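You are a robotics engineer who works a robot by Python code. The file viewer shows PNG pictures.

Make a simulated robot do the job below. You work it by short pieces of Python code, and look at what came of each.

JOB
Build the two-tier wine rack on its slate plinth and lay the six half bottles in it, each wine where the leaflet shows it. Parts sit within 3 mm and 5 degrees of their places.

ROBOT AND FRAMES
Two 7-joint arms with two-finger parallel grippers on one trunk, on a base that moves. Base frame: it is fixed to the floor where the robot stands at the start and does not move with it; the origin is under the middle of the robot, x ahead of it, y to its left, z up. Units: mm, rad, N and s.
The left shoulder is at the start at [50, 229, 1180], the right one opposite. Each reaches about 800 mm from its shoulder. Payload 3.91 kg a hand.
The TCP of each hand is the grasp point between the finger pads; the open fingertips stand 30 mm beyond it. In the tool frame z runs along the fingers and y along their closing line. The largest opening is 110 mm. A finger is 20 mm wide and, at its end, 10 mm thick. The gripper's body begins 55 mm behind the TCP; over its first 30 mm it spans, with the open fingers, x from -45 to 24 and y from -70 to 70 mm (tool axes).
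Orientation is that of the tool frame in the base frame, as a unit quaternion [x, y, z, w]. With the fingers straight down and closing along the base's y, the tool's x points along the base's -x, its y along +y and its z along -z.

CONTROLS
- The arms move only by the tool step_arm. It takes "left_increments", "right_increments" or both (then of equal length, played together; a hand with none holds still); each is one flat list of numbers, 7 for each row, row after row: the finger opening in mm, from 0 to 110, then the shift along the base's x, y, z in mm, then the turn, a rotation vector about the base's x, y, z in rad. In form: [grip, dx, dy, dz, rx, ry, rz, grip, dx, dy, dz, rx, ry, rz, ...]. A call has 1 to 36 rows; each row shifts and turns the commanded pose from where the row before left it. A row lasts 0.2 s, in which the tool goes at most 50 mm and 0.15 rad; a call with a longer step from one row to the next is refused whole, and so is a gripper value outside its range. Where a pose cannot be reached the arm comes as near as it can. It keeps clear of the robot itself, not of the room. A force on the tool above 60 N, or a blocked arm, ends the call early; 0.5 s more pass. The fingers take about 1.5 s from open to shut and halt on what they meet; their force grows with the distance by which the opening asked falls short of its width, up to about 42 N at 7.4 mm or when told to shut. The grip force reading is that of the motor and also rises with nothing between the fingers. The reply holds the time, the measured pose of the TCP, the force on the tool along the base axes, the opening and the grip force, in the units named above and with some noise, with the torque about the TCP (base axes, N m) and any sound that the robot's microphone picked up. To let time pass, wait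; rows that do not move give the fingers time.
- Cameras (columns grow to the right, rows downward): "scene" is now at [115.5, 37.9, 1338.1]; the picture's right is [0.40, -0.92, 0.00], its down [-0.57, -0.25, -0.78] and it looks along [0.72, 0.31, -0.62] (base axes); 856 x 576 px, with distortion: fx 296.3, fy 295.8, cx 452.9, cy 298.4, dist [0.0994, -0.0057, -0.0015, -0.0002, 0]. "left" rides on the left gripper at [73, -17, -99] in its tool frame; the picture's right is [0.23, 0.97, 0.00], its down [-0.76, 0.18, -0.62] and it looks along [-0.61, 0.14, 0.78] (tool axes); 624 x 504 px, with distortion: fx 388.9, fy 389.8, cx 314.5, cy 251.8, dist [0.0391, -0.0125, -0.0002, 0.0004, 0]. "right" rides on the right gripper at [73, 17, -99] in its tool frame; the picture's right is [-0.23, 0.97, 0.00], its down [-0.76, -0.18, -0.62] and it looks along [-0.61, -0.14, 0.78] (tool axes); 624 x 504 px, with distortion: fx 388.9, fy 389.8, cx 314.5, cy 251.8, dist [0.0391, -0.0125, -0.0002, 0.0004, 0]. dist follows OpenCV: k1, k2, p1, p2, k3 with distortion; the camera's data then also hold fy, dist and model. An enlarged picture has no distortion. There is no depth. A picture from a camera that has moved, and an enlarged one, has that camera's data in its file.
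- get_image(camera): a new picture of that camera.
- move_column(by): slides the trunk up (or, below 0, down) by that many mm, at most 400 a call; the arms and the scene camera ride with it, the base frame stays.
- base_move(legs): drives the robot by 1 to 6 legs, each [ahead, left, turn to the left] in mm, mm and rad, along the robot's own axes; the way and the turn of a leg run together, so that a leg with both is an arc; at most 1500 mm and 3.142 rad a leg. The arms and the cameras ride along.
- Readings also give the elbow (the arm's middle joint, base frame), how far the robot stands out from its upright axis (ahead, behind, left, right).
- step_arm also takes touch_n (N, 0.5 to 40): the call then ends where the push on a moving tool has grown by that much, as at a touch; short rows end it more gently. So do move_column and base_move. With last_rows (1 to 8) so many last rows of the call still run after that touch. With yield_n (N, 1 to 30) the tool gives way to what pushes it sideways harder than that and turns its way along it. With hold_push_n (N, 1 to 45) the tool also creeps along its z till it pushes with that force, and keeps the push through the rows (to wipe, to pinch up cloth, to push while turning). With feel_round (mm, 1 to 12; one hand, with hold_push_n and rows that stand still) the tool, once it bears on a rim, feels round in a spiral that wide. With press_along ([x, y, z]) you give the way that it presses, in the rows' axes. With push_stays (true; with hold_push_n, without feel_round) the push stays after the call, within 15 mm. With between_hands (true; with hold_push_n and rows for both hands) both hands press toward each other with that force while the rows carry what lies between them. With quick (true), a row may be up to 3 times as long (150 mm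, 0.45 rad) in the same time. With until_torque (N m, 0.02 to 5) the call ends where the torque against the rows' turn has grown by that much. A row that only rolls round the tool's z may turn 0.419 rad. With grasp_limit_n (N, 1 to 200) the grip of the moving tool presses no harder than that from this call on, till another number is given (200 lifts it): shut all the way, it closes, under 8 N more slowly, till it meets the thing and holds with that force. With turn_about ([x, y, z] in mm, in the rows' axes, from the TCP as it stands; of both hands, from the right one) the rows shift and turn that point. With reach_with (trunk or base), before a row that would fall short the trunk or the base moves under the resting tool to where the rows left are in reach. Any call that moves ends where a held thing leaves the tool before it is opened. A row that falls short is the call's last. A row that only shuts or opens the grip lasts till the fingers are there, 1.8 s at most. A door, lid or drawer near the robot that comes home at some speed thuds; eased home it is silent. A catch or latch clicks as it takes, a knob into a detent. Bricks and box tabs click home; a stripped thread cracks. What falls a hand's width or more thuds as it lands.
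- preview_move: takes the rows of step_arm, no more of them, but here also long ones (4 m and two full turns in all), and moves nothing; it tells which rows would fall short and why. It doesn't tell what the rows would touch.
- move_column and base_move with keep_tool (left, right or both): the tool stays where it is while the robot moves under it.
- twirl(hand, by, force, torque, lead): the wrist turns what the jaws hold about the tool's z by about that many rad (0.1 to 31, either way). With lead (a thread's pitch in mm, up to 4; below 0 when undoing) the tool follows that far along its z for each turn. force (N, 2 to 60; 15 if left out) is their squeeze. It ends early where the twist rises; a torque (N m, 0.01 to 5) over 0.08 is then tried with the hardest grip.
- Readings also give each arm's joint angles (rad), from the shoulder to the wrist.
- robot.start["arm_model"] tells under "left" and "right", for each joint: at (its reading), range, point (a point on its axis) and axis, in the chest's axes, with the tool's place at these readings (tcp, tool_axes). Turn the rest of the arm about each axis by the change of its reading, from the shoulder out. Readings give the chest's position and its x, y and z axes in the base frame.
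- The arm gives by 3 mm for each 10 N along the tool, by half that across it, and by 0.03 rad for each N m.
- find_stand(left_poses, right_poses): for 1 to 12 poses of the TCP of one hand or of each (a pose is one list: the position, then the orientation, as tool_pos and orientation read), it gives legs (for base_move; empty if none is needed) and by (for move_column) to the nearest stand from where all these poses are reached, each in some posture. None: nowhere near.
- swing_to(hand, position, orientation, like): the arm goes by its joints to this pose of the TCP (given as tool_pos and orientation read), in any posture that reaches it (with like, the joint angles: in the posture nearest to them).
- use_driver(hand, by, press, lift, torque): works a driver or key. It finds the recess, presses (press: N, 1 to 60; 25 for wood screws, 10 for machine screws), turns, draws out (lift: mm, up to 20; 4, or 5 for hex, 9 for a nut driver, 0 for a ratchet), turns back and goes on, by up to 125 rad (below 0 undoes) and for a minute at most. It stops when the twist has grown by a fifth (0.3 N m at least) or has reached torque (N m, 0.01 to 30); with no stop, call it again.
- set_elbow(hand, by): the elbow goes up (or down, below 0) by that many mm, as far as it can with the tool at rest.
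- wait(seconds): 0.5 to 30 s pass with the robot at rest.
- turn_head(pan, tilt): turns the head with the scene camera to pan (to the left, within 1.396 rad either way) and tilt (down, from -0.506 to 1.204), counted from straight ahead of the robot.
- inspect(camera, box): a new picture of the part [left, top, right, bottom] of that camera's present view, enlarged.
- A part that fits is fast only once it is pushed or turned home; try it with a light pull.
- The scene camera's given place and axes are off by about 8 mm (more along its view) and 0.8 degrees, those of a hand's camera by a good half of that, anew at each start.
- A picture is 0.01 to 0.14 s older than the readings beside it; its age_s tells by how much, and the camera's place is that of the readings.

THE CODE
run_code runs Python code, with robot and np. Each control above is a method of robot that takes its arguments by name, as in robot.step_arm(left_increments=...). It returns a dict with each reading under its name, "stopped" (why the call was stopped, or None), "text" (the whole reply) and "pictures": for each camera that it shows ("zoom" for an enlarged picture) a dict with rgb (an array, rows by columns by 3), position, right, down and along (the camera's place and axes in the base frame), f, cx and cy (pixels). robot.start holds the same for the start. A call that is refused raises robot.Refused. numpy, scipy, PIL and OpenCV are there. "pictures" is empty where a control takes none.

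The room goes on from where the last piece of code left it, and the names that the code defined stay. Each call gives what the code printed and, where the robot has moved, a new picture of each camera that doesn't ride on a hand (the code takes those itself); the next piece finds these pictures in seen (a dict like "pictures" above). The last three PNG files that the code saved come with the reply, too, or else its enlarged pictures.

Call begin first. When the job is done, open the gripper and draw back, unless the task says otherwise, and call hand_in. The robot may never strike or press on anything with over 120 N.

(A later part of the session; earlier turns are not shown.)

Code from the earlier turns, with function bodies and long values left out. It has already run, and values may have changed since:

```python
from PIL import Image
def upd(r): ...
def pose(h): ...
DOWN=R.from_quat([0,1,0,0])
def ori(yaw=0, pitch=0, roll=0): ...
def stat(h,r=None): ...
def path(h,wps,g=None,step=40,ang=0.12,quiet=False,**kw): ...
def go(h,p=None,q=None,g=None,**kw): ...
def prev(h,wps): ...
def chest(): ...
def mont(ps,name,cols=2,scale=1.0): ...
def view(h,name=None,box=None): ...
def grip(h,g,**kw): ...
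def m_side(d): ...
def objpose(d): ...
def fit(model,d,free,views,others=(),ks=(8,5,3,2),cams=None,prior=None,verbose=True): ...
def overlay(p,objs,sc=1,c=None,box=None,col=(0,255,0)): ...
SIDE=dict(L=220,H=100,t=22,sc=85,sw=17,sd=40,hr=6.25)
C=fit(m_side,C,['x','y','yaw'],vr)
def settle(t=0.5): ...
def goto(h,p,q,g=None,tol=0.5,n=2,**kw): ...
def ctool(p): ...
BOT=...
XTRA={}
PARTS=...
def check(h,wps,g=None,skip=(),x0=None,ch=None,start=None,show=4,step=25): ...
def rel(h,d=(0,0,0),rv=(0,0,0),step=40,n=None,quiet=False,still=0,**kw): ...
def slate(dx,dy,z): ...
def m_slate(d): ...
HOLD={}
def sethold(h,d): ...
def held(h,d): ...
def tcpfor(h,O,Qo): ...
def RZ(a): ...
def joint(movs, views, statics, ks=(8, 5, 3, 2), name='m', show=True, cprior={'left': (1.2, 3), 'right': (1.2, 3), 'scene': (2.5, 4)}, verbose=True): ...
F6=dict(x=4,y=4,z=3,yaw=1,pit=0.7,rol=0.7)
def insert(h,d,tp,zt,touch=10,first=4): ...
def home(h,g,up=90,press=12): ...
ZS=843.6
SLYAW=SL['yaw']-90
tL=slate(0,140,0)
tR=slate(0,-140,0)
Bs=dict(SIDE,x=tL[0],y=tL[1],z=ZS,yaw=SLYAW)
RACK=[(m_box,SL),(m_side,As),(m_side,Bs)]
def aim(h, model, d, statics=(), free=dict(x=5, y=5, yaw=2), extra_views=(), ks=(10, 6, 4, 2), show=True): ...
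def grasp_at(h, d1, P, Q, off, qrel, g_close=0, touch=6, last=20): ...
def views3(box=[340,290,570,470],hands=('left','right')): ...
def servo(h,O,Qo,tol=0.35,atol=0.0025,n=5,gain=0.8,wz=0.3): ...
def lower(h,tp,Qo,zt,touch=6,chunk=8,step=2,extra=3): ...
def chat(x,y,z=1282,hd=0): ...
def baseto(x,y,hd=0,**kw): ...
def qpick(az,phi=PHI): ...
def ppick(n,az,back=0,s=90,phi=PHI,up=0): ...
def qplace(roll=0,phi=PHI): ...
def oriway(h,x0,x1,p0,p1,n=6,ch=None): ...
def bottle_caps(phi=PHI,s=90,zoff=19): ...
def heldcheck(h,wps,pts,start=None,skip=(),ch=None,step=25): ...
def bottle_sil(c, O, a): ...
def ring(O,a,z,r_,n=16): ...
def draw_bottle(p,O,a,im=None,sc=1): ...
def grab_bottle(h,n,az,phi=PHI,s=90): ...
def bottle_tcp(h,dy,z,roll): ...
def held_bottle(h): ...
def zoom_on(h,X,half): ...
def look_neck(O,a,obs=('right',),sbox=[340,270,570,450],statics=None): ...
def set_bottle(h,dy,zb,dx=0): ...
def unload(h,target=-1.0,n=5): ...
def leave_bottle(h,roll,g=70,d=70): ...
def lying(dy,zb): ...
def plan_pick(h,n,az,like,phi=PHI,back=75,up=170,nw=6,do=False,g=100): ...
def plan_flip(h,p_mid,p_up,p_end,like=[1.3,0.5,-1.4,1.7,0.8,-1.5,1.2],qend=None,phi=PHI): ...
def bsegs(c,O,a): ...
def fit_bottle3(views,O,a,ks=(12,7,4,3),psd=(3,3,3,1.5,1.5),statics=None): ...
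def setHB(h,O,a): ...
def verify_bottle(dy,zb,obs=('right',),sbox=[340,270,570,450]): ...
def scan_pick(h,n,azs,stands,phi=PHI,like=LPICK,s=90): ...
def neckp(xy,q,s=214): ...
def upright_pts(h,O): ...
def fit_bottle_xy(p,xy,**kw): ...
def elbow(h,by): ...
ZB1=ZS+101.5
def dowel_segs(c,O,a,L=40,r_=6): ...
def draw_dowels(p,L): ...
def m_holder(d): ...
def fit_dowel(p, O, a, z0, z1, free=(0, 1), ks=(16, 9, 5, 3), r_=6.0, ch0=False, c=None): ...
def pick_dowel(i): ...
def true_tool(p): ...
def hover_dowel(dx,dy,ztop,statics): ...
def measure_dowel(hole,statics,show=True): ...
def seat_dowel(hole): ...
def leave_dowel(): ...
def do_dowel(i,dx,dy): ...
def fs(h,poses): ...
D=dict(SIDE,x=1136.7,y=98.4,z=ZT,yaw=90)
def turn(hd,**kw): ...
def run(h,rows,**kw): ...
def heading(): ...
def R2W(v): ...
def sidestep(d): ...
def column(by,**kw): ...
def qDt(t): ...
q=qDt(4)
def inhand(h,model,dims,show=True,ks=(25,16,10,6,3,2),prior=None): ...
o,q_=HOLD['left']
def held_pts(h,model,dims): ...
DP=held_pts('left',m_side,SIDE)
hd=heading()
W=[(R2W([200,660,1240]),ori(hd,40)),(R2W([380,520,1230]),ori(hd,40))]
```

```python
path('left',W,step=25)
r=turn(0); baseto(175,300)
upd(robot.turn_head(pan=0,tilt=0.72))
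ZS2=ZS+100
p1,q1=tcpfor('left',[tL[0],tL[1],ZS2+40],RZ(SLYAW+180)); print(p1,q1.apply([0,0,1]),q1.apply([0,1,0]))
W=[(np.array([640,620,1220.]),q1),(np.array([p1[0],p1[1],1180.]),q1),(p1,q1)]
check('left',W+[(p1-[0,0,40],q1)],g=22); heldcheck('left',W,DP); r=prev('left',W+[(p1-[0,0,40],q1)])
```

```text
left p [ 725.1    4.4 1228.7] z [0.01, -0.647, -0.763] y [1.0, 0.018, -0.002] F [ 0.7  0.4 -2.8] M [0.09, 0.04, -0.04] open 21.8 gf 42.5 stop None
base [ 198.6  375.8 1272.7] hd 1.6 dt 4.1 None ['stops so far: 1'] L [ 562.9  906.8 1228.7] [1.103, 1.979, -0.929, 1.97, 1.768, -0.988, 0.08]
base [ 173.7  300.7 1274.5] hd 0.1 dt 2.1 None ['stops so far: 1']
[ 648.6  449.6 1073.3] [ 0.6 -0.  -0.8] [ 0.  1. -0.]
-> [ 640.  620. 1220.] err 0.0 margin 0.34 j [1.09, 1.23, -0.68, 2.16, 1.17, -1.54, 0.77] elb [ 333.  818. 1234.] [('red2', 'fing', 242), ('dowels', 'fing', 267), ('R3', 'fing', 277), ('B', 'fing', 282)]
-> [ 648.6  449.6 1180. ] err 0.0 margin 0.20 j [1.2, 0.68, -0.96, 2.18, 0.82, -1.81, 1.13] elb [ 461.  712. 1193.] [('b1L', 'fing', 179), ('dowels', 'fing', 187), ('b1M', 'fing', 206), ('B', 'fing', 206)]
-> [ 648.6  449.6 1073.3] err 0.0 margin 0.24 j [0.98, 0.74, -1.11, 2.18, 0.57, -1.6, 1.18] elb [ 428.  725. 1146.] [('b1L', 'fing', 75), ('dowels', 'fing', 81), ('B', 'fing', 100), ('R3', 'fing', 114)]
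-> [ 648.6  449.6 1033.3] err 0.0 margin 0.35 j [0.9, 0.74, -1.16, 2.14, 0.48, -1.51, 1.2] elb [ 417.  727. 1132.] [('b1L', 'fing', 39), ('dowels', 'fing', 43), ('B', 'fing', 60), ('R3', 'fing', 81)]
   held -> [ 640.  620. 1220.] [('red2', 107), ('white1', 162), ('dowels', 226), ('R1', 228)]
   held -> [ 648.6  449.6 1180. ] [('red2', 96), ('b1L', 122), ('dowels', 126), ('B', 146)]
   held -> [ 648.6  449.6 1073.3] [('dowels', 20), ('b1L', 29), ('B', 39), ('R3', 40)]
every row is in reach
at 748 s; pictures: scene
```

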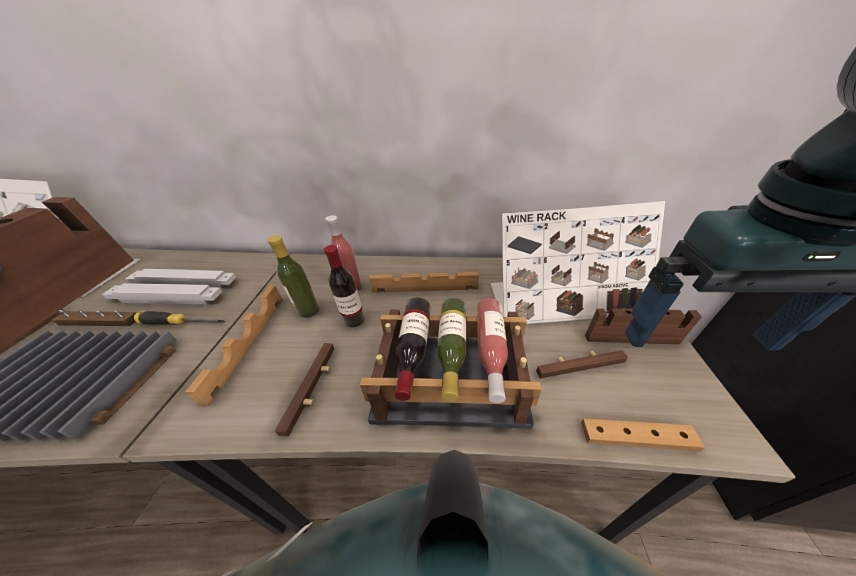

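```python
path('left',W[:2],step=25); elbow('left',60)
goto('left',p1,q1,step=20)
WO=[([580,80,1190],ori(45)),([655,190,1120],ori(85,28))]
check('right',WO); path('right',WO); settle()
SBOX=[330,260,560,450]
V=[view('scene',None,SBOX),view('right')]
Dh,=joint([(m_side,held('left',SIDE),dict(F6,pit=1,rol=1))],V,RACK,ks=(12,8,5,3,2))
print(tL,SLYAW+180)
```

```text
left p [ 651.5  450.7 1178.6] z [0.637, -0.009, -0.771] y [0.01, 1.0, -0.004] F [-0.   0.4 -2.8] M [0.0, 0.12, -0.02] open 21.8 gf 42.2 stop None
  elbow [ 457.5  737.3 1254. ] [1.464, 0.785, -1.26, 2.171, 0.967, -1.621, 1.269]
left p [ 647.4  450.3 1072.7] z [0.643, -0.004, -0.766] y [0.012, 1.0, 0.005] F [ 0.1 -0.1 -2. ] M [0.02, 0.07, -0.02] open 21.8 gf 41.9 stop None
-> [ 580.   80. 1190.] err 0.0 margin 0.17 j [1.73, 0.94, -1.41, 1.97, 1.78, -1.8, 0.28] elb [ 423. -166. 1308.] [('dowels', 'fing', 217), ('A', 'fing', 219), ('R3', 'fing', 220), ('b1R', 'fing', 221)]
-> [ 655.  190. 1120.] err 0.0 margin 0.28 j [1.43, 0.77, -1.34, 1.75, 1.74, -1.3, -0.54] elb [ 460. -130. 1244.] [('b1R', 'fing', 118), ('dowels', 'fing', 126), ('R3', 'fing', 145), ('A', 'fing', 145)]
right p [ 656.2  188.2 1123.2] z [0.044, 0.469, -0.882] y [-0.996, 0.091, -0.001] F [-0.4  0.4 -0.6] M [0.0, 0.0, 0.0] open 110.0 gf 0.0 stop None
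 cams [[-0.0, -0.7, -0.2, 1.0, -0.3, 0.3], [1.8, 0.7, 0.4, -2.9, -0.8, 2.3]] med 0.25 n 1308
   x=681.68(0.22) y=448.60(0.16) z=984.45(0.20) yaw=179.42(0.05) pit=0.17(0.08) rol=-0.26(0.11)
[681.8 450.2   0. ] 179.18
at 761 s; pictures: scene, m.png
```

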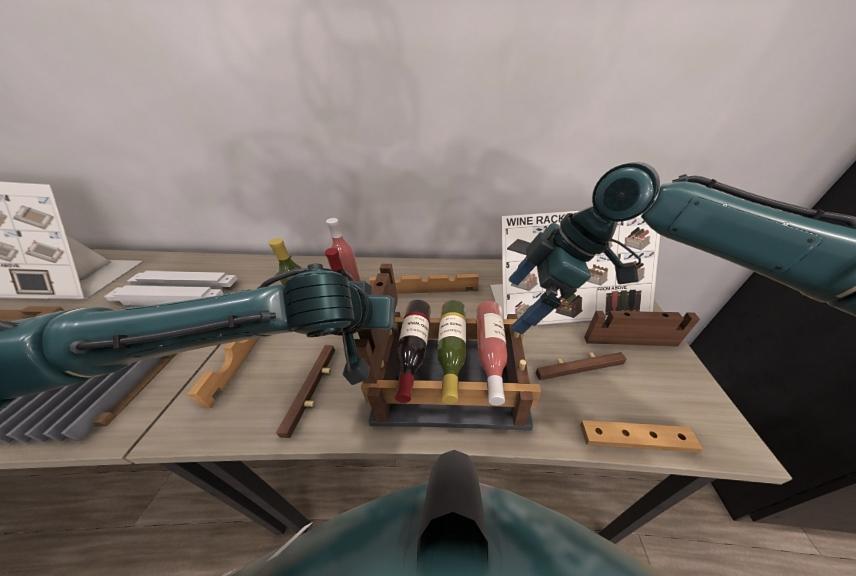

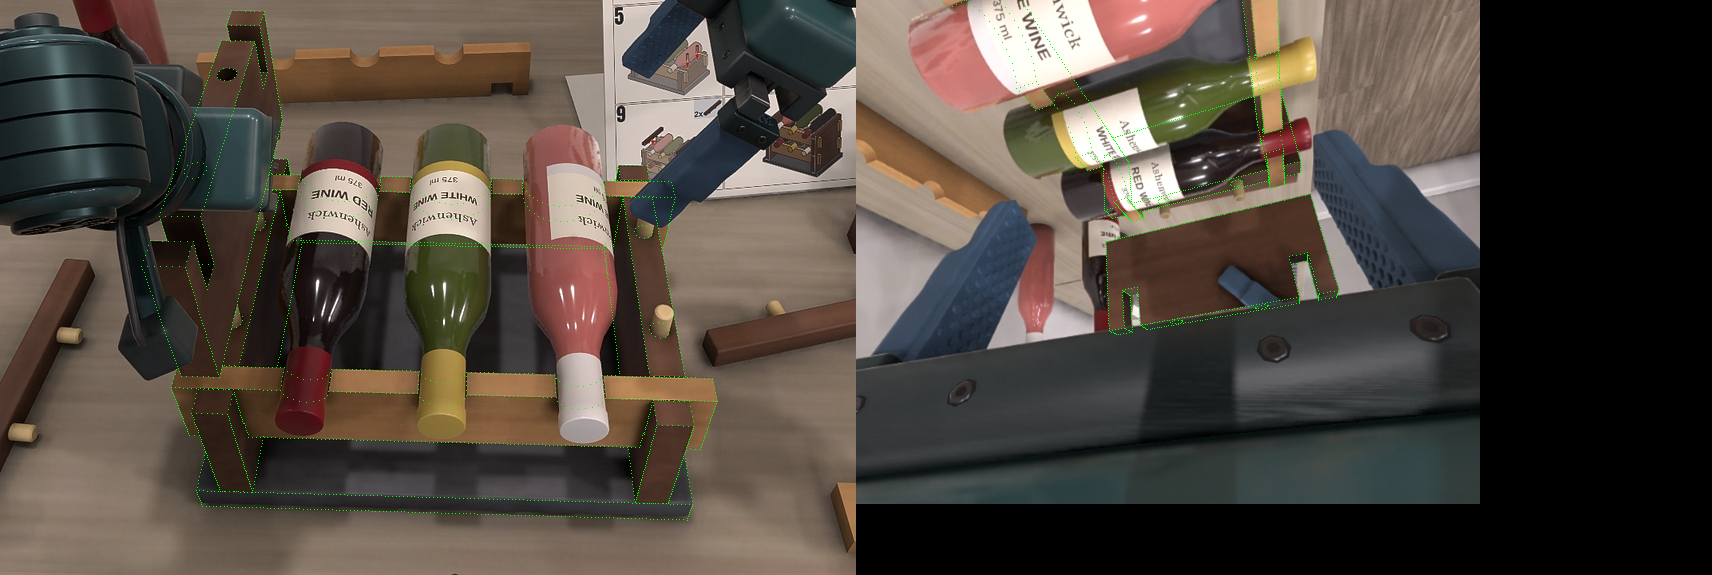

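```python
def m_occ(d):
    poly=[(-125,-29),(20,-29),(55,-14),(115,-14),(115,14),(55,14),(20,29),(-125,29)] if d['body']==0 else [(-125,-27),(25,-27),(25,27),(-125,27)]
    return np.array([[[0,0,0],[0,0,0.01]]],float),poly,(28 if d['body']==0 else 56)
def occ_bottle(dy,zb):
    p=slate(0,dy,zb); return [(m_occ,dict(x=p[0],y=p[1],z=p[2],yaw=SLYAW+180,body=b)) for b in(0,1)]
for dy in(-85,0,85): RACK+=occ_bottle(dy,ZB1)
sethold('left',Dh); Qd=RZ(SLYAW+180)
servo('left',[tL[0],tL[1],ZS2+24],Qd,n=3,gain=0.5)
V=[view('scene',None,SBOX),view('right')]
Dh,=joint([(m_side,held('left',SIDE),F6)],V,RACK,ks=(5,3,2),show=False)
sethold('left',Dh)
rem=lower('left',tL,Qd,ZS2,touch=8,chunk=6)
Image.fromarray(view('scene',None,SBOX)['rgb']).save('m.png')
```

```text
servo 2 [ 0.2 -1.1  0.9] [ 0.1 -5.1  2.6] F [-0.3  0.4 -2.6]
 cams [[-0.1, -0.4, -0.3, 0.4, -0.5, 0.2], [1.4, 0.7, 0.1, -2.1, -1.7, 1.6]] med 0.20 n 1051
   x=680.59(0.25) y=450.37(0.16) z=966.98(0.26) yaw=179.07(0.06) pit=-0.32(0.09) rol=0.00(0.11)
   rem 18.0 exy [0.7 0. ] F [-0.7 -0.2 -3.3] M [-0.0, 0.1, 0.0] None
   rem 12.1 exy [-0.6  1.5] F [-0.2  0.1 -2.1] M [0.01, 0.09, 0.0] None
   rem 5.8 exy [0.9 1. ] F [ 0.3 -0.6 -2.2] M [-0.1, 0.09, -0.04] None
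   rem 1.5 exy [-0.8  0.4] F [-0.2 -1.3 -1.2] M [-0.23, 0.07, -0.14] None
  >> stopped in row 3 (left hand): the force on the tool changed by as much as was asked; the commanded pose now lies on the row's line, as far along as the tool got
   rem 0.6 exy [-1.   0.3] F [ 0.1 -0.9  1.7] M [-0.04, -0.13, 0.01] stopped in row 3 (left hand): the force on the tool changed by as much as was asked; the commanded pose now lies on the row's line, as far along as the tool got
at 770 s; pictures: scene, m.png
```

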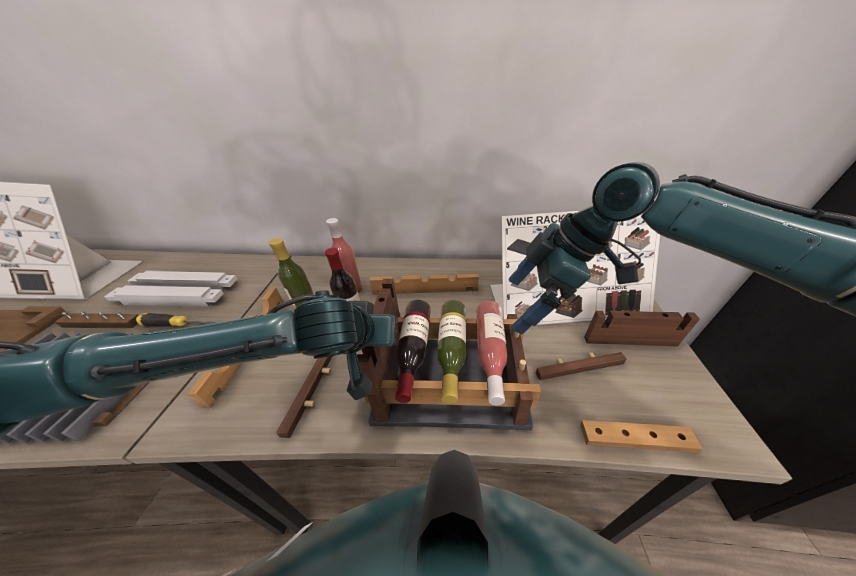

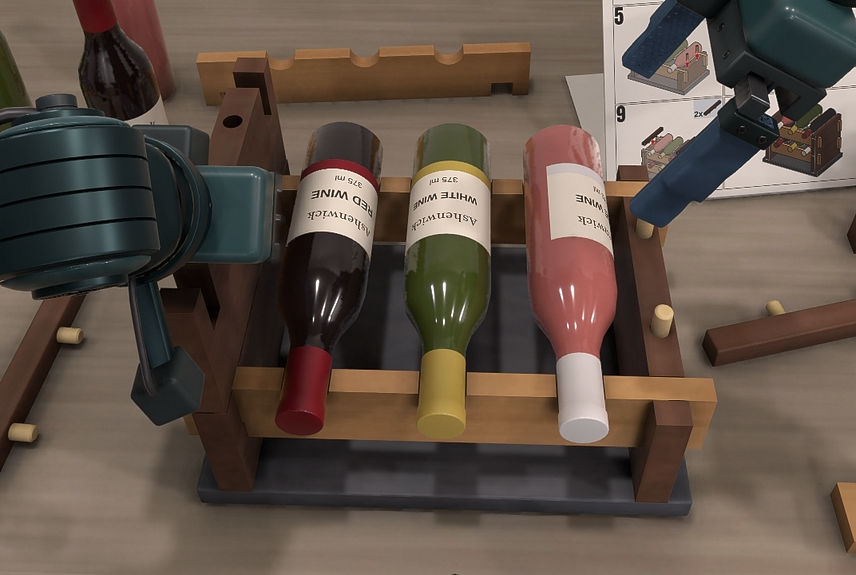

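```python
rel('left',[0,0,-3],step=1,touch_n=10); 
grip('left',46); rel('left',[-20,0,70],step=15); go('left',[580,560,1200],ori(0,10),g=110)
Ds=dict(SIDE,x=tL[0],y=tL[1],z=ZS2,yaw=SLYAW); settle()
V=[view('scene',None,SBOX),view('right'),view('left')]
joint([(m_side,Ds,F6)],V,RACK,ks=(5,3,2))
PARTS['D']=(m_side,Ds); RACK.append((m_side,Ds))
path('right',[([600,60,1190],ori(89))],g=46)
qC=ori(C['yaw'])
for bx,by in ((270,130),(280,180)):
    ch=chat(bx,by,1282); st=(pose('right')[0]+ch[0]-chest()[0],pose('right')[1])
    check('right',[([C['x'],C['y'],1100],qC),([C['x'],C['y'],1000],qC),([C['x'],C['y'],908],qC)],g=46,skip=['C'],ch=ch,start=st)
```

```text
left p [ 649.   453.5 1032. ] z [0.641, -0.013, -0.767] y [0.019, 1.0, -0.001] F [ 0.7 -2.9  3.6] M [-0.12, 0.22, -0.1] open 21.8 gf 42.4 stop None
left p [ 628.5  454.2 1100. ] z [0.641, -0.013, -0.767] y [0.019, 1.0, -0.001] F [-0.6 -0.5  0.1] M [-0.01, 0.0, 0.0] open 45.8 gf 0.1 stop None
left p [ 578.4  559.4 1196.9] z [0.172, -0.003, -0.985] y [0.003, 1.0, -0.002] F [ 1.5  0.  -0.5] M [-0.02, -0.01, -0.01] open 109.8 gf 0.1 stop None
 cams [[-0.1, -0.3, -0.1, 0.3, -0.5, 0.2], [1.4, 1.0, -0.5, -1.1, -1.4, 1.5], [0.1, -0.1, 0.1, -2.3, -0.1, 1.0]] med 0.21 n 1283
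   x=682.37(0.23) y=451.10(0.16) z=943.54(0.26) yaw=-0.90(0.05) pit=-0.05(0.08) rol=-0.16(0.10)
right p [ 599.7   60.1 1188.9] z [-0.002, 0.003, -1.0] y [-1.0, 0.018, 0.002] F [ 0.9 -0.2 -0.2] M [0.01, 0.02, 0.02] open 46.3 gf 0.1 stop None
-> [ 813.6 -152.9 1100. ] err 0.0 margin 0.19 j [1.5, 0.78, -1.43, 1.38, 1.51, -1.65, -0.97] elb [ 554. -303. 1268.] [('leaflet', 'fing', 160), ('capR', 'fing', 232), ('table', 'any', 249), ('leafbase', 'fing', 252)]
-> [ 813.6 -152.9 1000. ] err 0.0 margin 0.41 j [1.34, 0.76, -1.49, 1.33, 1.43, -1.45, -0.98] elb [ 553. -298. 1228.] [('leaflet', 'fing', 112), ('capR', 'fing', 135), ('table', 'any', 149), ('leafbase', 'fing', 155)]
-> [ 813.6 -152.9  908. ] err 0.0 margin 0.60 j [1.19, 0.68, -1.53, 1.18, 1.37, -1.27, -1.04] elb [ 556. -278. 1189.] [('capR', 'fing', 55), ('table', 'any', 57), ('leaflet', 'fing', 67), ('leafbase', 'fing', 72)]
-> [ 813.6 -152.9 1100. ] err 0.0 margin 0.19 j [1.49, 0.89, -1.43, 1.39, 1.51, -1.65, -1.06] elb [ 541. -277. 1269.] [('leaflet', 'fing', 160), ('capR', 'fing', 232), ('table', 'any', 249), ('leafbase', 'fing', 252)]
-> [ 813.6 -152.9 1000. ] err 0.0 margin 0.41 j [1.33, 0.86, -1.48, 1.34, 1.44, -1.44, -1.08] elb [ 541. -272. 1232.] [('leaflet', 'fing', 112), ('capR', 'fing', 135), ('table', 'any', 149), ('leafbase', 'fing', 155)]
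-> [ 813.6 -152.9  908. ] err 0.0 margin 0.61 j [1.18, 0.78, -1.52, 1.19, 1.39, -1.26, -1.13] elb [ 547. -253. 1194.] [('capR', 'fing', 55), ('table', 'any', 57), ('leaflet', 'fing', 67), ('leafbase', 'fing', 72)]
at 778 s; pictures: scene, m.png
```

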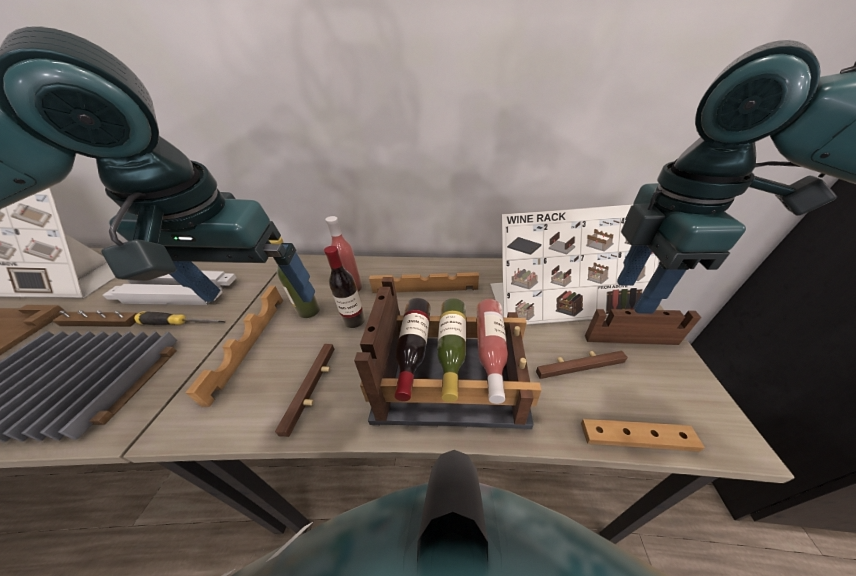

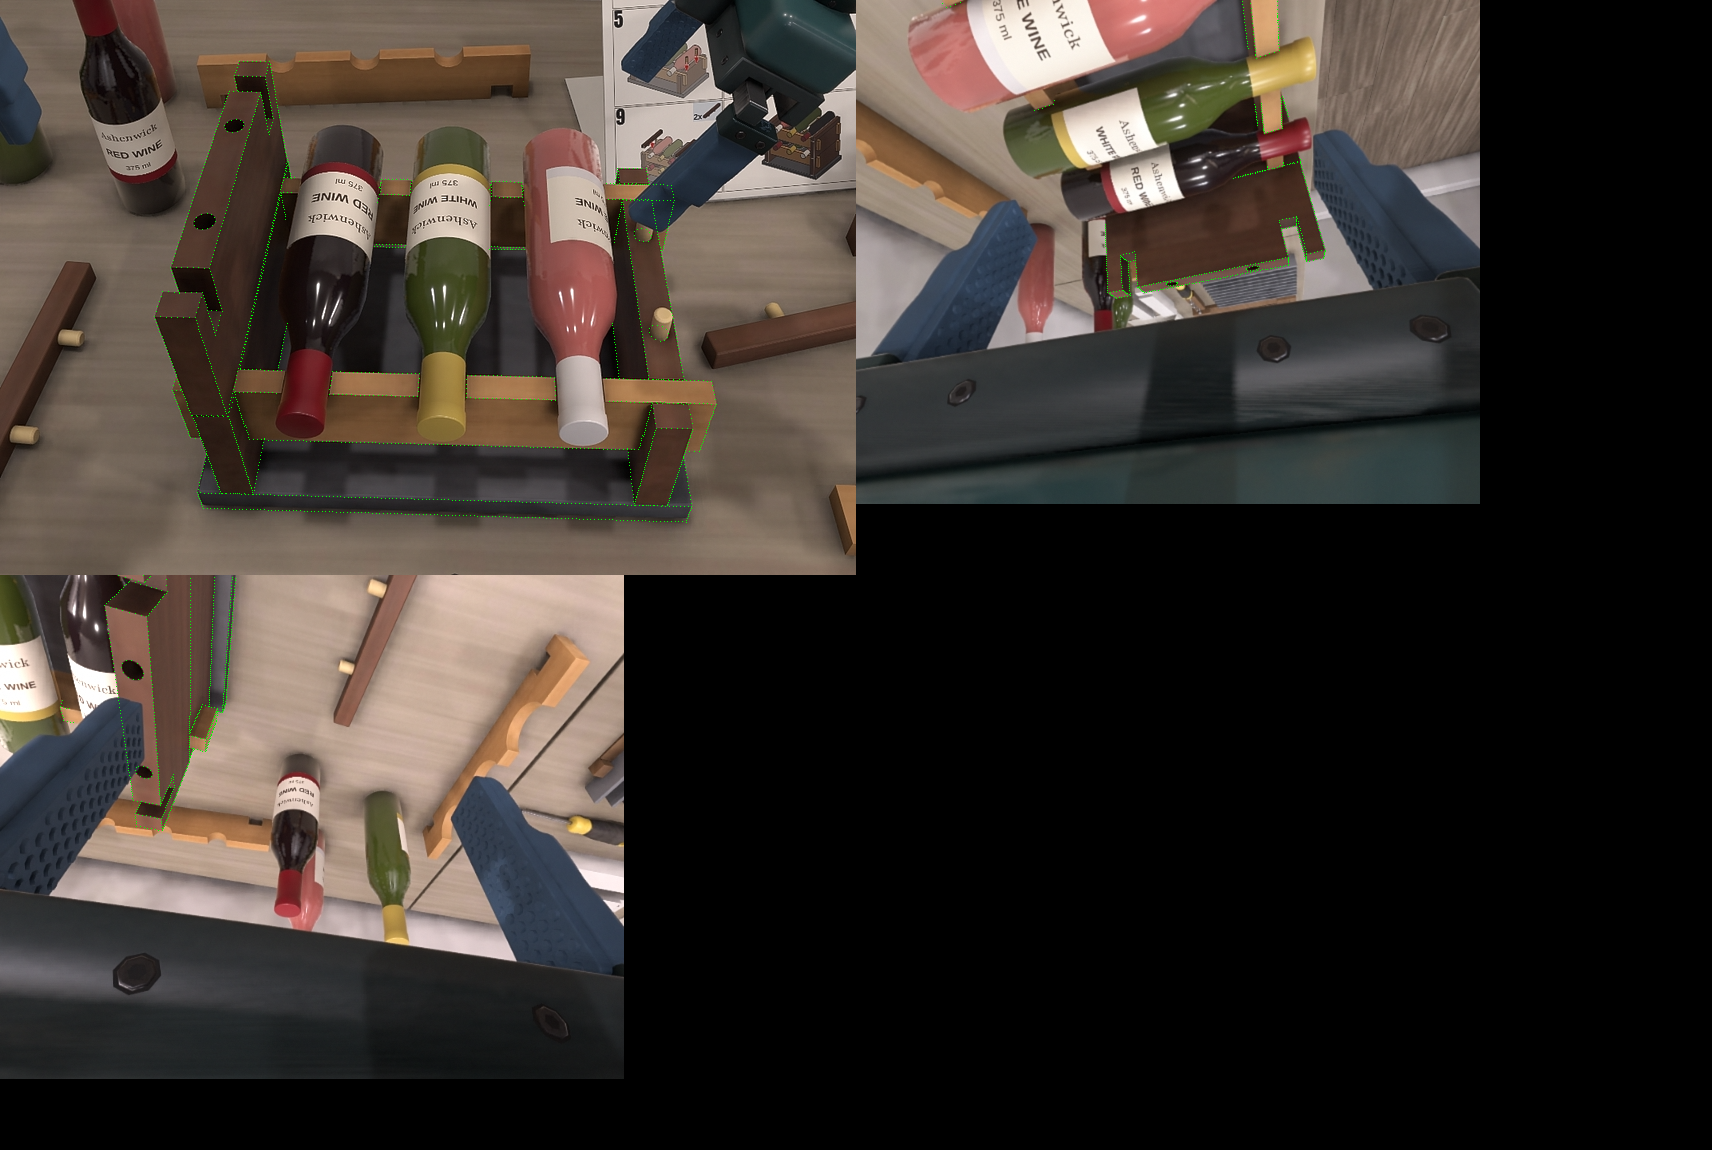

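```python
baseto(272,185)
path('right',[([C['x'],C['y'],1100],qC),([C['x'],C['y'],985],qC)],g=46); settle()
d1,P,Q=aim('right',m_side,C,show=False)
ok=grasp_at('right',d1,P,Q,[0,0,88],DOWN,last=30)
if ok:
    rel('right',[0,0,15],step=8); settle(); stat('right'); del PARTS['C']
    CP=held_pts('right',m_side,SIDE)
    p1,q1=tcpfor('right',[tR[0],tR[1],ZS2+40],RZ(SLYAW))
    W=[(np.array([800,-153,1020.]),None),(np.array([700,-60,1130.]),None),(np.array([680,20,1130.]),q1)]
    check('right',W,g=22); heldcheck('right',W,CP)
    path('right',W,step=25)
    baseto(185,300)
    W=[(np.array([p1[0],p1[1],1130.]),q1),(p1,q1)]
    check('right',W+[(p1-[0,0,40],q1)],g=22); heldcheck('right',W,CP); prev('right',W)
```

```text
base [ 270.6  187.1 1276.7] hd 0.1 dt 2.1 None ['stops so far: 1']
right p [ 812.3 -153.   982.8] z [-0.001, 0.002, -1.0] y [-1.0, 0.018, 0.001] F [ 0.4 -0.5 -0.3] M [0.02, 0.02, 0.02] open 46.3 gf 0.2 stop None
x=810.99(0.08) y=-153.82(0.20) yaw=89.12(0.08) | n 188 med 0.31
  rel [  -1.2    1.  -161. ] ctool-tcp [-0.1 -1.8 -1.6]
right p [ 811.1 -153.   911.3] z [0.007, -0.007, -1.0] y [-1.0, 0.012, -0.007] F [0.4 0.5 0.1] M [-0.03, 0.02, -0.02] open 46.3 gf 0.1 stop None
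  miss [ 0.  -1.   1.2]
right p [ 811.2 -153.   911.4] z [0.007, -0.007, -1.0] y [-1.0, 0.012, -0.007] F [0.6 0.1 0.5] M [-0.02, -0.0, -0.03] open 21.6 gf 42.6 stop None
right p [ 810.8 -152.1  926.2] z [0.007, -0.007, -1.0] y [-1.0, 0.011, -0.007] F [-0.1 -0.4 -3.1] M [-0.01, 0.0, -0.04] open 21.6 gf 42.0 stop None
right p [ 810.9 -152.4  926.2] z [0.007, -0.007, -1.0] y [-1.0, 0.012, -0.007] F [ 0.8 -0.1 -3.1] M [0.01, -0.02, -0.03] open 21.6 gf 42.2 stop None
-> [ 800. -153. 1020.] err 0.0 margin 0.51 j [1.36, 0.91, -1.45, 1.4, 1.44, -1.49, -1.07] elb [ 525. -274. 1234.] [('capR', 'fing', 90), ('leaflet', 'body', 98), ('table', 'any', 98), ('leafbase', 'fing', 116)]
-> [ 700.  -60. 1130.] err 0.0 margin 0.27 j [1.52, 0.98, -1.36, 1.94, 1.59, -1.74, -0.61] elb [ 511. -289. 1270.] [('leaflet', 'body', 155), ('capR', 'fing', 164), ('table', 'any', 182), ('leafbase', 'fing', 199)]
-> [ 680.   20. 1130.] err 0.0 margin 0.27 j [1.54, 0.8, -1.38, 1.99, 1.62, -1.73, 1.21] elb [ 554. -249. 1272.] [('dowels', 'fing', 185), ('A', 'fing', 195), ('R1', 'fing', 195), ('R3', 'fing', 198)]
   held -> [ 800. -153. 1020.] [('table', 38), ('capR', 40), ('leafbase', 70), ('leaflet', 71)]
   held -> [ 700.  -60. 1130.] [('capR', 104), ('table', 123), ('leaflet', 128), ('R1', 134)]
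   held -> [ 680.   20. 1130.] [('R1', 122), ('dowels', 124), ('A', 132), ('R3', 147)]
right p [ 681.7   19.5 1131.3] z [-0.004, 0.001, -1.0] y [0.012, 1.0, 0.001] F [ 1.5 -0.8 -2.6] M [-0.0, -0.01, 0.02] open 22.1 gf 42.2 stop None
base [ 187.8  298.3 1278.3] hd 0.2 dt 1.9 None ['stops so far: 1']
-> [ 676.8  170.2 1130. ] err 0.0 margin 0.28 j [1.54, 0.56, -1.4, 1.61, 1.55, -1.72, 1.07] elb [ 512.  -77. 1275.] [('b1R', 'fing', 129), ('dowels', 'fing', 136), ('A', 'fing', 156), ('R3', 'fing', 156)]
-> [ 676.8  170.2 1072.9] err 0.0 margin 0.32 j [1.45, 0.57, -1.46, 1.62, 1.47, -1.63, 1.06] elb [ 510.  -79. 1248.] [('b1R', 'fing', 74), ('dowels', 'fing', 83), ('A', 'fing', 99), ('R3', 'fing', 119)]
-> [ 676.8  170.2 1032.9] err 0.0 margin 0.42 j [1.39, 0.56, -1.49, 1.6, 1.42, -1.56, 1.05] elb [ 508.  -78. 1231.] [('b1R', 'fing', 37), ('dowels', 'fing', 47), ('A', 'fing', 59), ('R3', 'fing', 88)]
   held -> [ 676.8  170.2 1130. ] [('b1R', 75), ('dowels', 76), ('A', 96), ('R3', 96)]
   held -> [ 676.8  170.2 1072.9] [('dowels', 20), ('b1R', 28), ('A', 40), ('R3', 40)]
every row is in reach
at 796 s; pictures: scene
```

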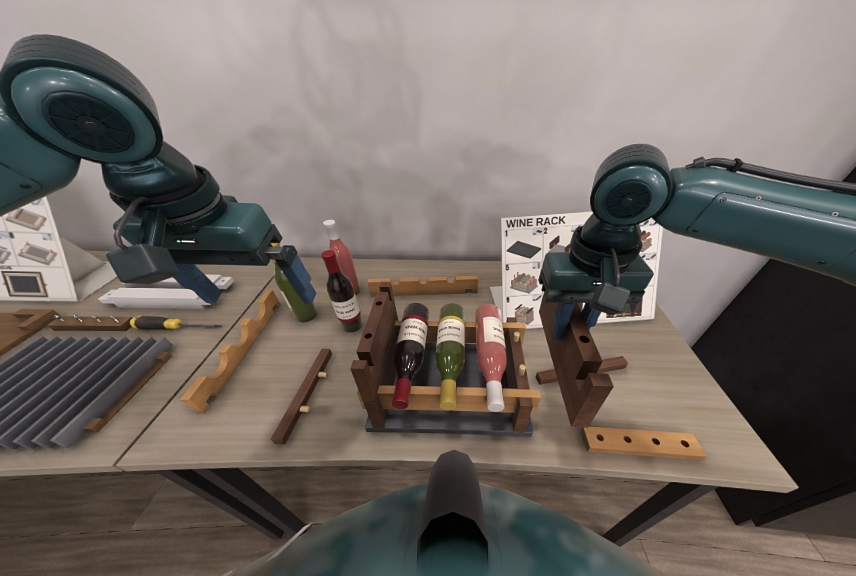

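```python
import inspect as _i
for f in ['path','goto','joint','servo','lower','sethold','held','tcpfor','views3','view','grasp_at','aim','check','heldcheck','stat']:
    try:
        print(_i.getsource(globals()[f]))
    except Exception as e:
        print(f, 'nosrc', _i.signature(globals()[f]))
print(W)
stat()
```

```text
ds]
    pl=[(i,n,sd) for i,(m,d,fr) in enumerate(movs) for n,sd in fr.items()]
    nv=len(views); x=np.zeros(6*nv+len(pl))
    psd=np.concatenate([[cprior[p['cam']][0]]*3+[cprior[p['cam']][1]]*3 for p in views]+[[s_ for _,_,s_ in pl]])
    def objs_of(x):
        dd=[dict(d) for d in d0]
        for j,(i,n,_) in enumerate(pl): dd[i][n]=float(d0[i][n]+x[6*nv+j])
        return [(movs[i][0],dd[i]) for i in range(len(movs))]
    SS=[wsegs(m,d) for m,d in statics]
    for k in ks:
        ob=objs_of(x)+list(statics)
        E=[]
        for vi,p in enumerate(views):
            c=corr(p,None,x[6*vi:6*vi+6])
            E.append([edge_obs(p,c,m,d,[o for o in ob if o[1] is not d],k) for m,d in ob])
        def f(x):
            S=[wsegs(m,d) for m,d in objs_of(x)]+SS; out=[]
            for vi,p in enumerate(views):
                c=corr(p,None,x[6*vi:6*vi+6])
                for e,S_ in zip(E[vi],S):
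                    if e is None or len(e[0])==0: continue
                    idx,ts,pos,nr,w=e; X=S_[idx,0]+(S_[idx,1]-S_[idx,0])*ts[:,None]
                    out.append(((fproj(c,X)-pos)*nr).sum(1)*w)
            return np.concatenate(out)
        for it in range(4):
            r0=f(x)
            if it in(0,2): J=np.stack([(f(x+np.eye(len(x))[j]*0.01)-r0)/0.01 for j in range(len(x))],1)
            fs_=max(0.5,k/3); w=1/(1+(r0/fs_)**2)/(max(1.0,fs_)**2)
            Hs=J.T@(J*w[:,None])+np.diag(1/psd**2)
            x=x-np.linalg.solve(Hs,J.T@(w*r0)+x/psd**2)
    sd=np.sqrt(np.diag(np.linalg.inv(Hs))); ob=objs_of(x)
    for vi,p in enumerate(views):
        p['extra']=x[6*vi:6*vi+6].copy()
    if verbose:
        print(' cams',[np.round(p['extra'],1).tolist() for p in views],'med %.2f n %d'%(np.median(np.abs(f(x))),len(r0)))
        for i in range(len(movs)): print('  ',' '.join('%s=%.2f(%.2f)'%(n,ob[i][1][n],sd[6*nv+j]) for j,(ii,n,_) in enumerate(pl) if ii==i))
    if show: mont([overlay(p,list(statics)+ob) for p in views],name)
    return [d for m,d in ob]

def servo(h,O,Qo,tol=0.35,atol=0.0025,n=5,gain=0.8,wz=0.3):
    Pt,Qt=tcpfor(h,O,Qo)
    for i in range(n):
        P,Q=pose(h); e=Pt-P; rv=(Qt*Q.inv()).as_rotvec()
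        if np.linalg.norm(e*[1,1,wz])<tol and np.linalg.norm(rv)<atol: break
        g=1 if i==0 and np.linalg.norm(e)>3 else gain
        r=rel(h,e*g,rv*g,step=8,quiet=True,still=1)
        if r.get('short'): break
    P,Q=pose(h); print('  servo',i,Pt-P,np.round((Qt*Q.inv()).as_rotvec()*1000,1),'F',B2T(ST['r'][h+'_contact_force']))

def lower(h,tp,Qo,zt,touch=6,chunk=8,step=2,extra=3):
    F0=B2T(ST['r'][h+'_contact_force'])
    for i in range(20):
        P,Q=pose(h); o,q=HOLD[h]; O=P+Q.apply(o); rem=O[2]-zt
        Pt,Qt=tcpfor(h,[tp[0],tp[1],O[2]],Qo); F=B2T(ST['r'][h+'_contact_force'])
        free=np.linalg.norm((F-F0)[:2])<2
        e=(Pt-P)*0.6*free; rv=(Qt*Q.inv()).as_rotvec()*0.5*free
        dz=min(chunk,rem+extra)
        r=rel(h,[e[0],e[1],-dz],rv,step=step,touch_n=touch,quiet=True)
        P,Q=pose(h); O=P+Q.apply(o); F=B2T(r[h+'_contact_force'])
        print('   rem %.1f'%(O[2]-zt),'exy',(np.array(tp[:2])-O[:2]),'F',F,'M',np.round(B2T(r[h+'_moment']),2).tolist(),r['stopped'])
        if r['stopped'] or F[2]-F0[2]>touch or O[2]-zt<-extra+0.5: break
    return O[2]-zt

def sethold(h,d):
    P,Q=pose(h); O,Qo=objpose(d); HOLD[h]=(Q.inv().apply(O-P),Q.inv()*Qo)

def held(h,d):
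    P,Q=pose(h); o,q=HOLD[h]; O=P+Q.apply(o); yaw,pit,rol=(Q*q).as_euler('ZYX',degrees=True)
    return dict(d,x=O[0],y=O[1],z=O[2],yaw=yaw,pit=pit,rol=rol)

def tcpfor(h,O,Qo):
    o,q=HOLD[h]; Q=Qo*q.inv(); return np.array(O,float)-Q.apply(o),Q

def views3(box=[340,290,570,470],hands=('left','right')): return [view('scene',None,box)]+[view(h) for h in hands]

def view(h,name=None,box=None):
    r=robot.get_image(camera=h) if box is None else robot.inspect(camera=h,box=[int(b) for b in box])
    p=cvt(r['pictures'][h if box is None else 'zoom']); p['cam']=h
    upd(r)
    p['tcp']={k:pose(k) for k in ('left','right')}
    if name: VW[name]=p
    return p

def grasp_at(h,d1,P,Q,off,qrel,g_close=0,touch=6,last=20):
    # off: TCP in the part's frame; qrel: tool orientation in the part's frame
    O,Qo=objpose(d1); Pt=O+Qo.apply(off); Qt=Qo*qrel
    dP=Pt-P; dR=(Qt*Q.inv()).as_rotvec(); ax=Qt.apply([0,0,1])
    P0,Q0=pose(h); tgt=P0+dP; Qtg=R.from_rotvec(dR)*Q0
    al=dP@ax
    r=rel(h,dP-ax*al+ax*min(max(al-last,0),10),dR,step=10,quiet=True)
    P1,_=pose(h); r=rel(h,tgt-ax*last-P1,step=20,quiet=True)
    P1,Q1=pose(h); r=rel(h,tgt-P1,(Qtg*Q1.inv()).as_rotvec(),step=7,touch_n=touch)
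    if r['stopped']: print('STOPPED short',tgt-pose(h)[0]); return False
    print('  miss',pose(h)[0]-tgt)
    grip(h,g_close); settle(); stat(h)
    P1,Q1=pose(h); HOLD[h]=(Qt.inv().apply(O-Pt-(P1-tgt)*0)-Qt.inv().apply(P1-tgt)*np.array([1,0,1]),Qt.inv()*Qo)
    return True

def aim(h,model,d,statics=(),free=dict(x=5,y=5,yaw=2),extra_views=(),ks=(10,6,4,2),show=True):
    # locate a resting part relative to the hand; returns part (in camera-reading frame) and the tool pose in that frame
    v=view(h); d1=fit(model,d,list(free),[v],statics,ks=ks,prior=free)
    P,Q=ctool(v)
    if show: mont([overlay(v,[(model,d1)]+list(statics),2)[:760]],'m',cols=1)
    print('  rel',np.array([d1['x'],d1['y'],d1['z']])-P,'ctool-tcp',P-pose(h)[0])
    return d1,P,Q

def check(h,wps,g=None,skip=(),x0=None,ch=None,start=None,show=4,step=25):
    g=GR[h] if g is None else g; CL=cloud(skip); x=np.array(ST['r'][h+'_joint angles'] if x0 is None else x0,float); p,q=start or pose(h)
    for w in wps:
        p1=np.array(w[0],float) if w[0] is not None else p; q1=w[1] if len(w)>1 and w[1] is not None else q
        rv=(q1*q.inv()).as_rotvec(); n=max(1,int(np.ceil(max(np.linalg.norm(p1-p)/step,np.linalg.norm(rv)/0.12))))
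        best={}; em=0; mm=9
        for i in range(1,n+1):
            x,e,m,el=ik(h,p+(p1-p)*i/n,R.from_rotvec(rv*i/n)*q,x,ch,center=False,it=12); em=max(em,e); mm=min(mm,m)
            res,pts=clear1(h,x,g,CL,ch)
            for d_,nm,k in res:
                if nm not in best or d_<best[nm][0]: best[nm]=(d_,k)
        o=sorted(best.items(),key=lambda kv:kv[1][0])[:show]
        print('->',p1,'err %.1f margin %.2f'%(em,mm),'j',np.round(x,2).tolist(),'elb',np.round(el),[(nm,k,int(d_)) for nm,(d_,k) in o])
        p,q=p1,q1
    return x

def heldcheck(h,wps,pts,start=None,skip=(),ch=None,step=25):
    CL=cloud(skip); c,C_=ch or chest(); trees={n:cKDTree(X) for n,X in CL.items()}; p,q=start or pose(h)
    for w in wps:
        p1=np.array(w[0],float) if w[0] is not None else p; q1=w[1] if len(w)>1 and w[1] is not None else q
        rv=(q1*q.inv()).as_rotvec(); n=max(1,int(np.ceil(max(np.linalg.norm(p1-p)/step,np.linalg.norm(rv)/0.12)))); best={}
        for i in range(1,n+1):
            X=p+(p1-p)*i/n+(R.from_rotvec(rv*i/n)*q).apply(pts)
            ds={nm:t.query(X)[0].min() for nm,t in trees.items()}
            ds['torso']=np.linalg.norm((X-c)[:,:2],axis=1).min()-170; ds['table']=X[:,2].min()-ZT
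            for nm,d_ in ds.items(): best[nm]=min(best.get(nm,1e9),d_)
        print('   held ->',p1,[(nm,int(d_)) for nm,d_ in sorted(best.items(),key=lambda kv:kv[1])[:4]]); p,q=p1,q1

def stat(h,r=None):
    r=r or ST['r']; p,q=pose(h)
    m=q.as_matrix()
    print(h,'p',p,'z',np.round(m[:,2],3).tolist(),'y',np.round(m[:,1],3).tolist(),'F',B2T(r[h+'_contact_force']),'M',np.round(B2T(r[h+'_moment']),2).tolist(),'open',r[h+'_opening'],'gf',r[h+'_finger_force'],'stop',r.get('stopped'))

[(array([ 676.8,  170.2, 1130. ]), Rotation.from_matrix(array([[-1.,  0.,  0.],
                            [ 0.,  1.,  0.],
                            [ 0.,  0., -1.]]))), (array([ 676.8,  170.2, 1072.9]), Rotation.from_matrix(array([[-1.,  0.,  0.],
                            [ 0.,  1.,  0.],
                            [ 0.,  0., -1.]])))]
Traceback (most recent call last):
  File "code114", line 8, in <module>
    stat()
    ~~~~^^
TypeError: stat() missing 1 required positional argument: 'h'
at 796 s; pictures: none, as the robot has not moved
```

```python
stat('left'); stat('right')
print(list(PARTS.keys()) if isinstance(PARTS,dict) else len(PARTS), list(XTRA.keys()) if isinstance(XTRA,dict) else len(XTRA), BOT, len(RACK))
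path('right',W,step=20)
stat('right')
check('left',[([660,420,1160],ori(-85,28))])
```

```text
left p [ 593.6  556.4 1197.7] z [0.172, -0.003, -0.985] y [0.003, 1.0, -0.002] F [ 0.2 -0.2  0.4] M [0.01, -0.0, 0.0] open 109.8 gf 0.0 stop None
right p [ 597.6  131.6 1129.5] z [-0.004, 0.003, -1.0] y [0.008, 1.0, 0.003] F [ 1.   0.6 -2.1] M [-0.01, 0.0, -0.02] open 22.1 gf 42.3 stop None
['B', 'R2', 'R4', 'capL', 'capR', 'slate', 'A', 'R1', 'R3', 'D'] ['leafbase', 'b1L', 'b1R', 'b1M', 'dowels', 'holder', 'wall'] {'white1': [912.8, 732.6], 'red2': [877, 590], 'rose2': [1020, 635]} 12
right p [ 674.9  171.2 1073.2] z [0.003, 0.004, -1.0] y [0.016, 1.0, 0.004] F [-0.  -0.6 -2.3] M [-0.04, -0.01, -0.03] open 22.1 gf 42.1 stop None
right p [ 674.9  171.2 1073.2] z [0.003, 0.004, -1.0] y [0.016, 1.0, 0.004] F [-0.  -0.6 -2.3] M [-0.04, -0.01, -0.03] open 22.1 gf 42.1 stop None
-> [ 660.  420. 1160.] err 0.0 margin 0.18 j [1.29, 0.74, -1.03, 1.76, 1.67, -1.52, -0.51] elb [ 470.  723. 1221.] [('D', 'fing', 86), ('b1L', 'fing', 156), ('dowels', 'fing', 166), ('b1M', 'fing', 184)]
at 798 s; pictures: scene
```

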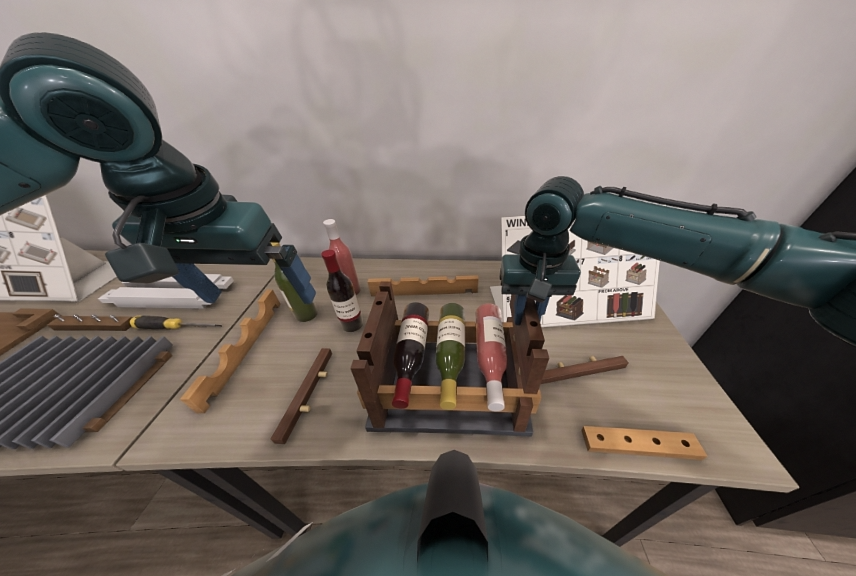

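```python
path('left',[([660,420,1160],ori(-85,28))])
vs=[view('scene',None,SBOX),view('left')]
d0=held('right',SIDE); print(d0)
d=joint([(m_side,d0,F6)],vs,RACK,ks=(12,8,5,3,2))[0]
```

```text
left p [ 659.1  420.3 1161. ] z [0.038, -0.47, -0.882] y [0.996, 0.087, -0.003] F [0.3 0.1 0.9] M [-0.01, 0.01, 0.04] open 109.8 gf 0.1 stop None
{'L': 220, 'H': 100, 't': 22, 'sc': 85, 'sw': 17, 'sd': 40, 'hr': 6.25, 'x': np.float64(675.9401455336631), 'y': np.float64(171.60106966369398), 'z': np.float64(984.2836367106981), 'yaw': np.float64(-0.9235472524809094), 'pit': np.float64(-0.1537356285794857), 'rol': np.float64(0.20494358126204829)}
 cams [[1.1, -2.4, -1.3, 2.7, 0.2, 1.1], [-1.0, -2.2, -0.2, 3.6, -0.9, 0.6]] med 0.31 n 1220
   x=677.98(0.22) y=169.68(0.15) z=982.94(0.27) yaw=-0.99(0.07) pit=-0.67(0.10) rol=0.07(0.10)
at 801 s; pictures: scene, m.png
```

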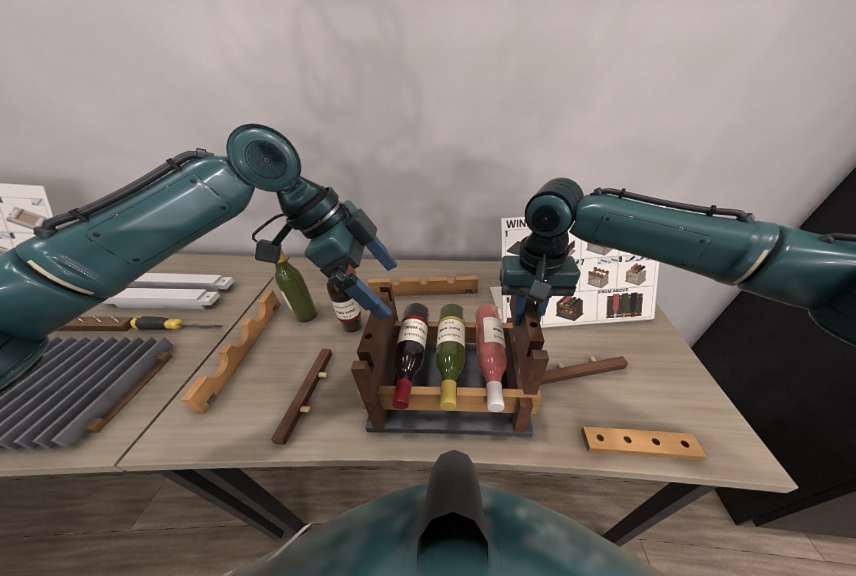

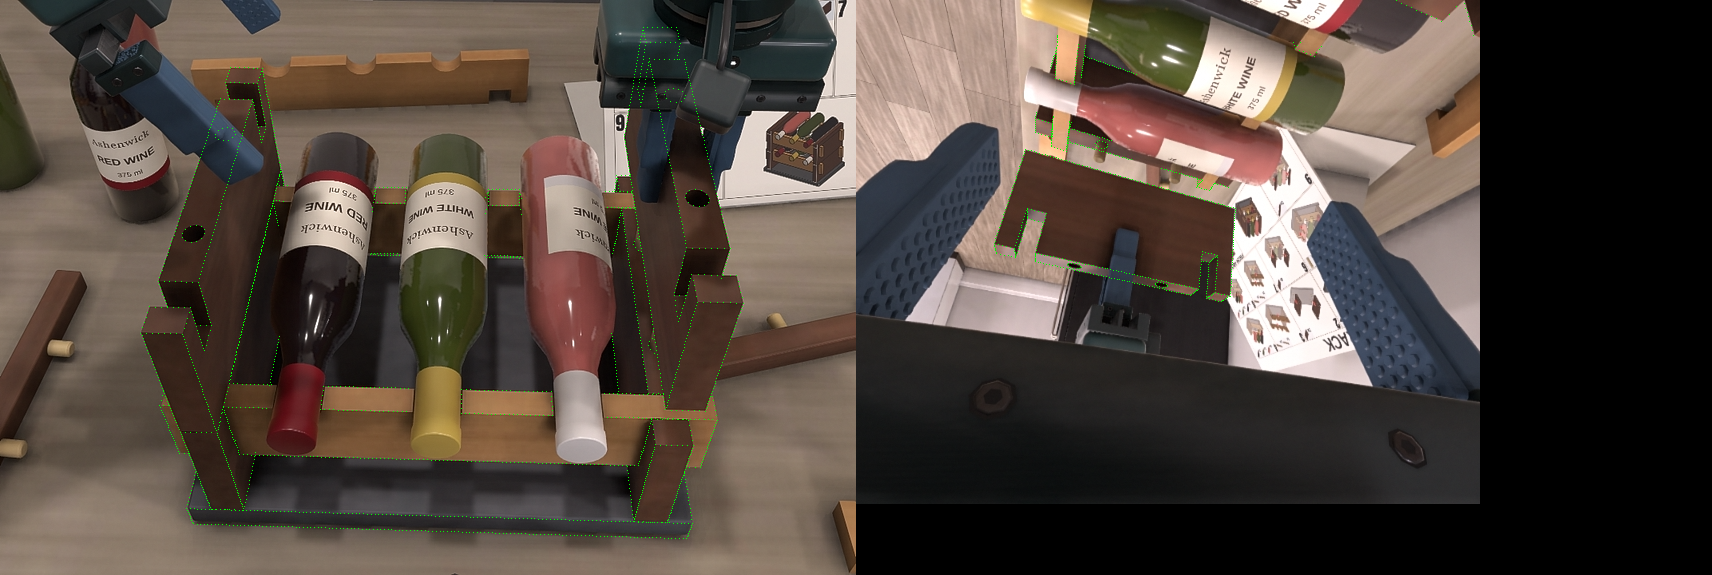

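```python
sethold('right',d)
print(Bs if 'Bs' in globals() else None)
servo('right',[tR[0],tR[1],ZS2+24],RZ(SLYAW),n=3,gain=0.5)
vs=[view('scene',None,SBOX),view('left')]
d=joint([(m_side,held('right',SIDE),F6)],vs,RACK,ks=(8,5,3,2))[0]; print(tR,SLYAW)
```

```text
{'L': 220, 'H': 100, 't': 22, 'sc': 85, 'sw': 17, 'sd': 40, 'hr': 6.25, 'x': np.float64(681.8035695828808), 'y': np.float64(450.1856625120107), 'z': 843.6, 'yaw': -0.8199999999999932}
  servo 2 [1.  1.4 0.4] [ 0.6 -0.9  2.9] F [-0.5 -0.5 -1.9]
 cams [[0.8, -2.1, -1.3, 2.6, 0.0, 0.9], [-1.0, -2.1, -0.3, 2.5, -0.1, 1.0]] med 0.30 n 1193
   x=676.42(0.22) y=169.00(0.15) z=967.16(0.27) yaw=-0.97(0.08) pit=0.12(0.10) rol=0.02(0.10)
[677.8 170.2   0. ] -0.8199999999999932
at 803 s; pictures: scene, m.png
```

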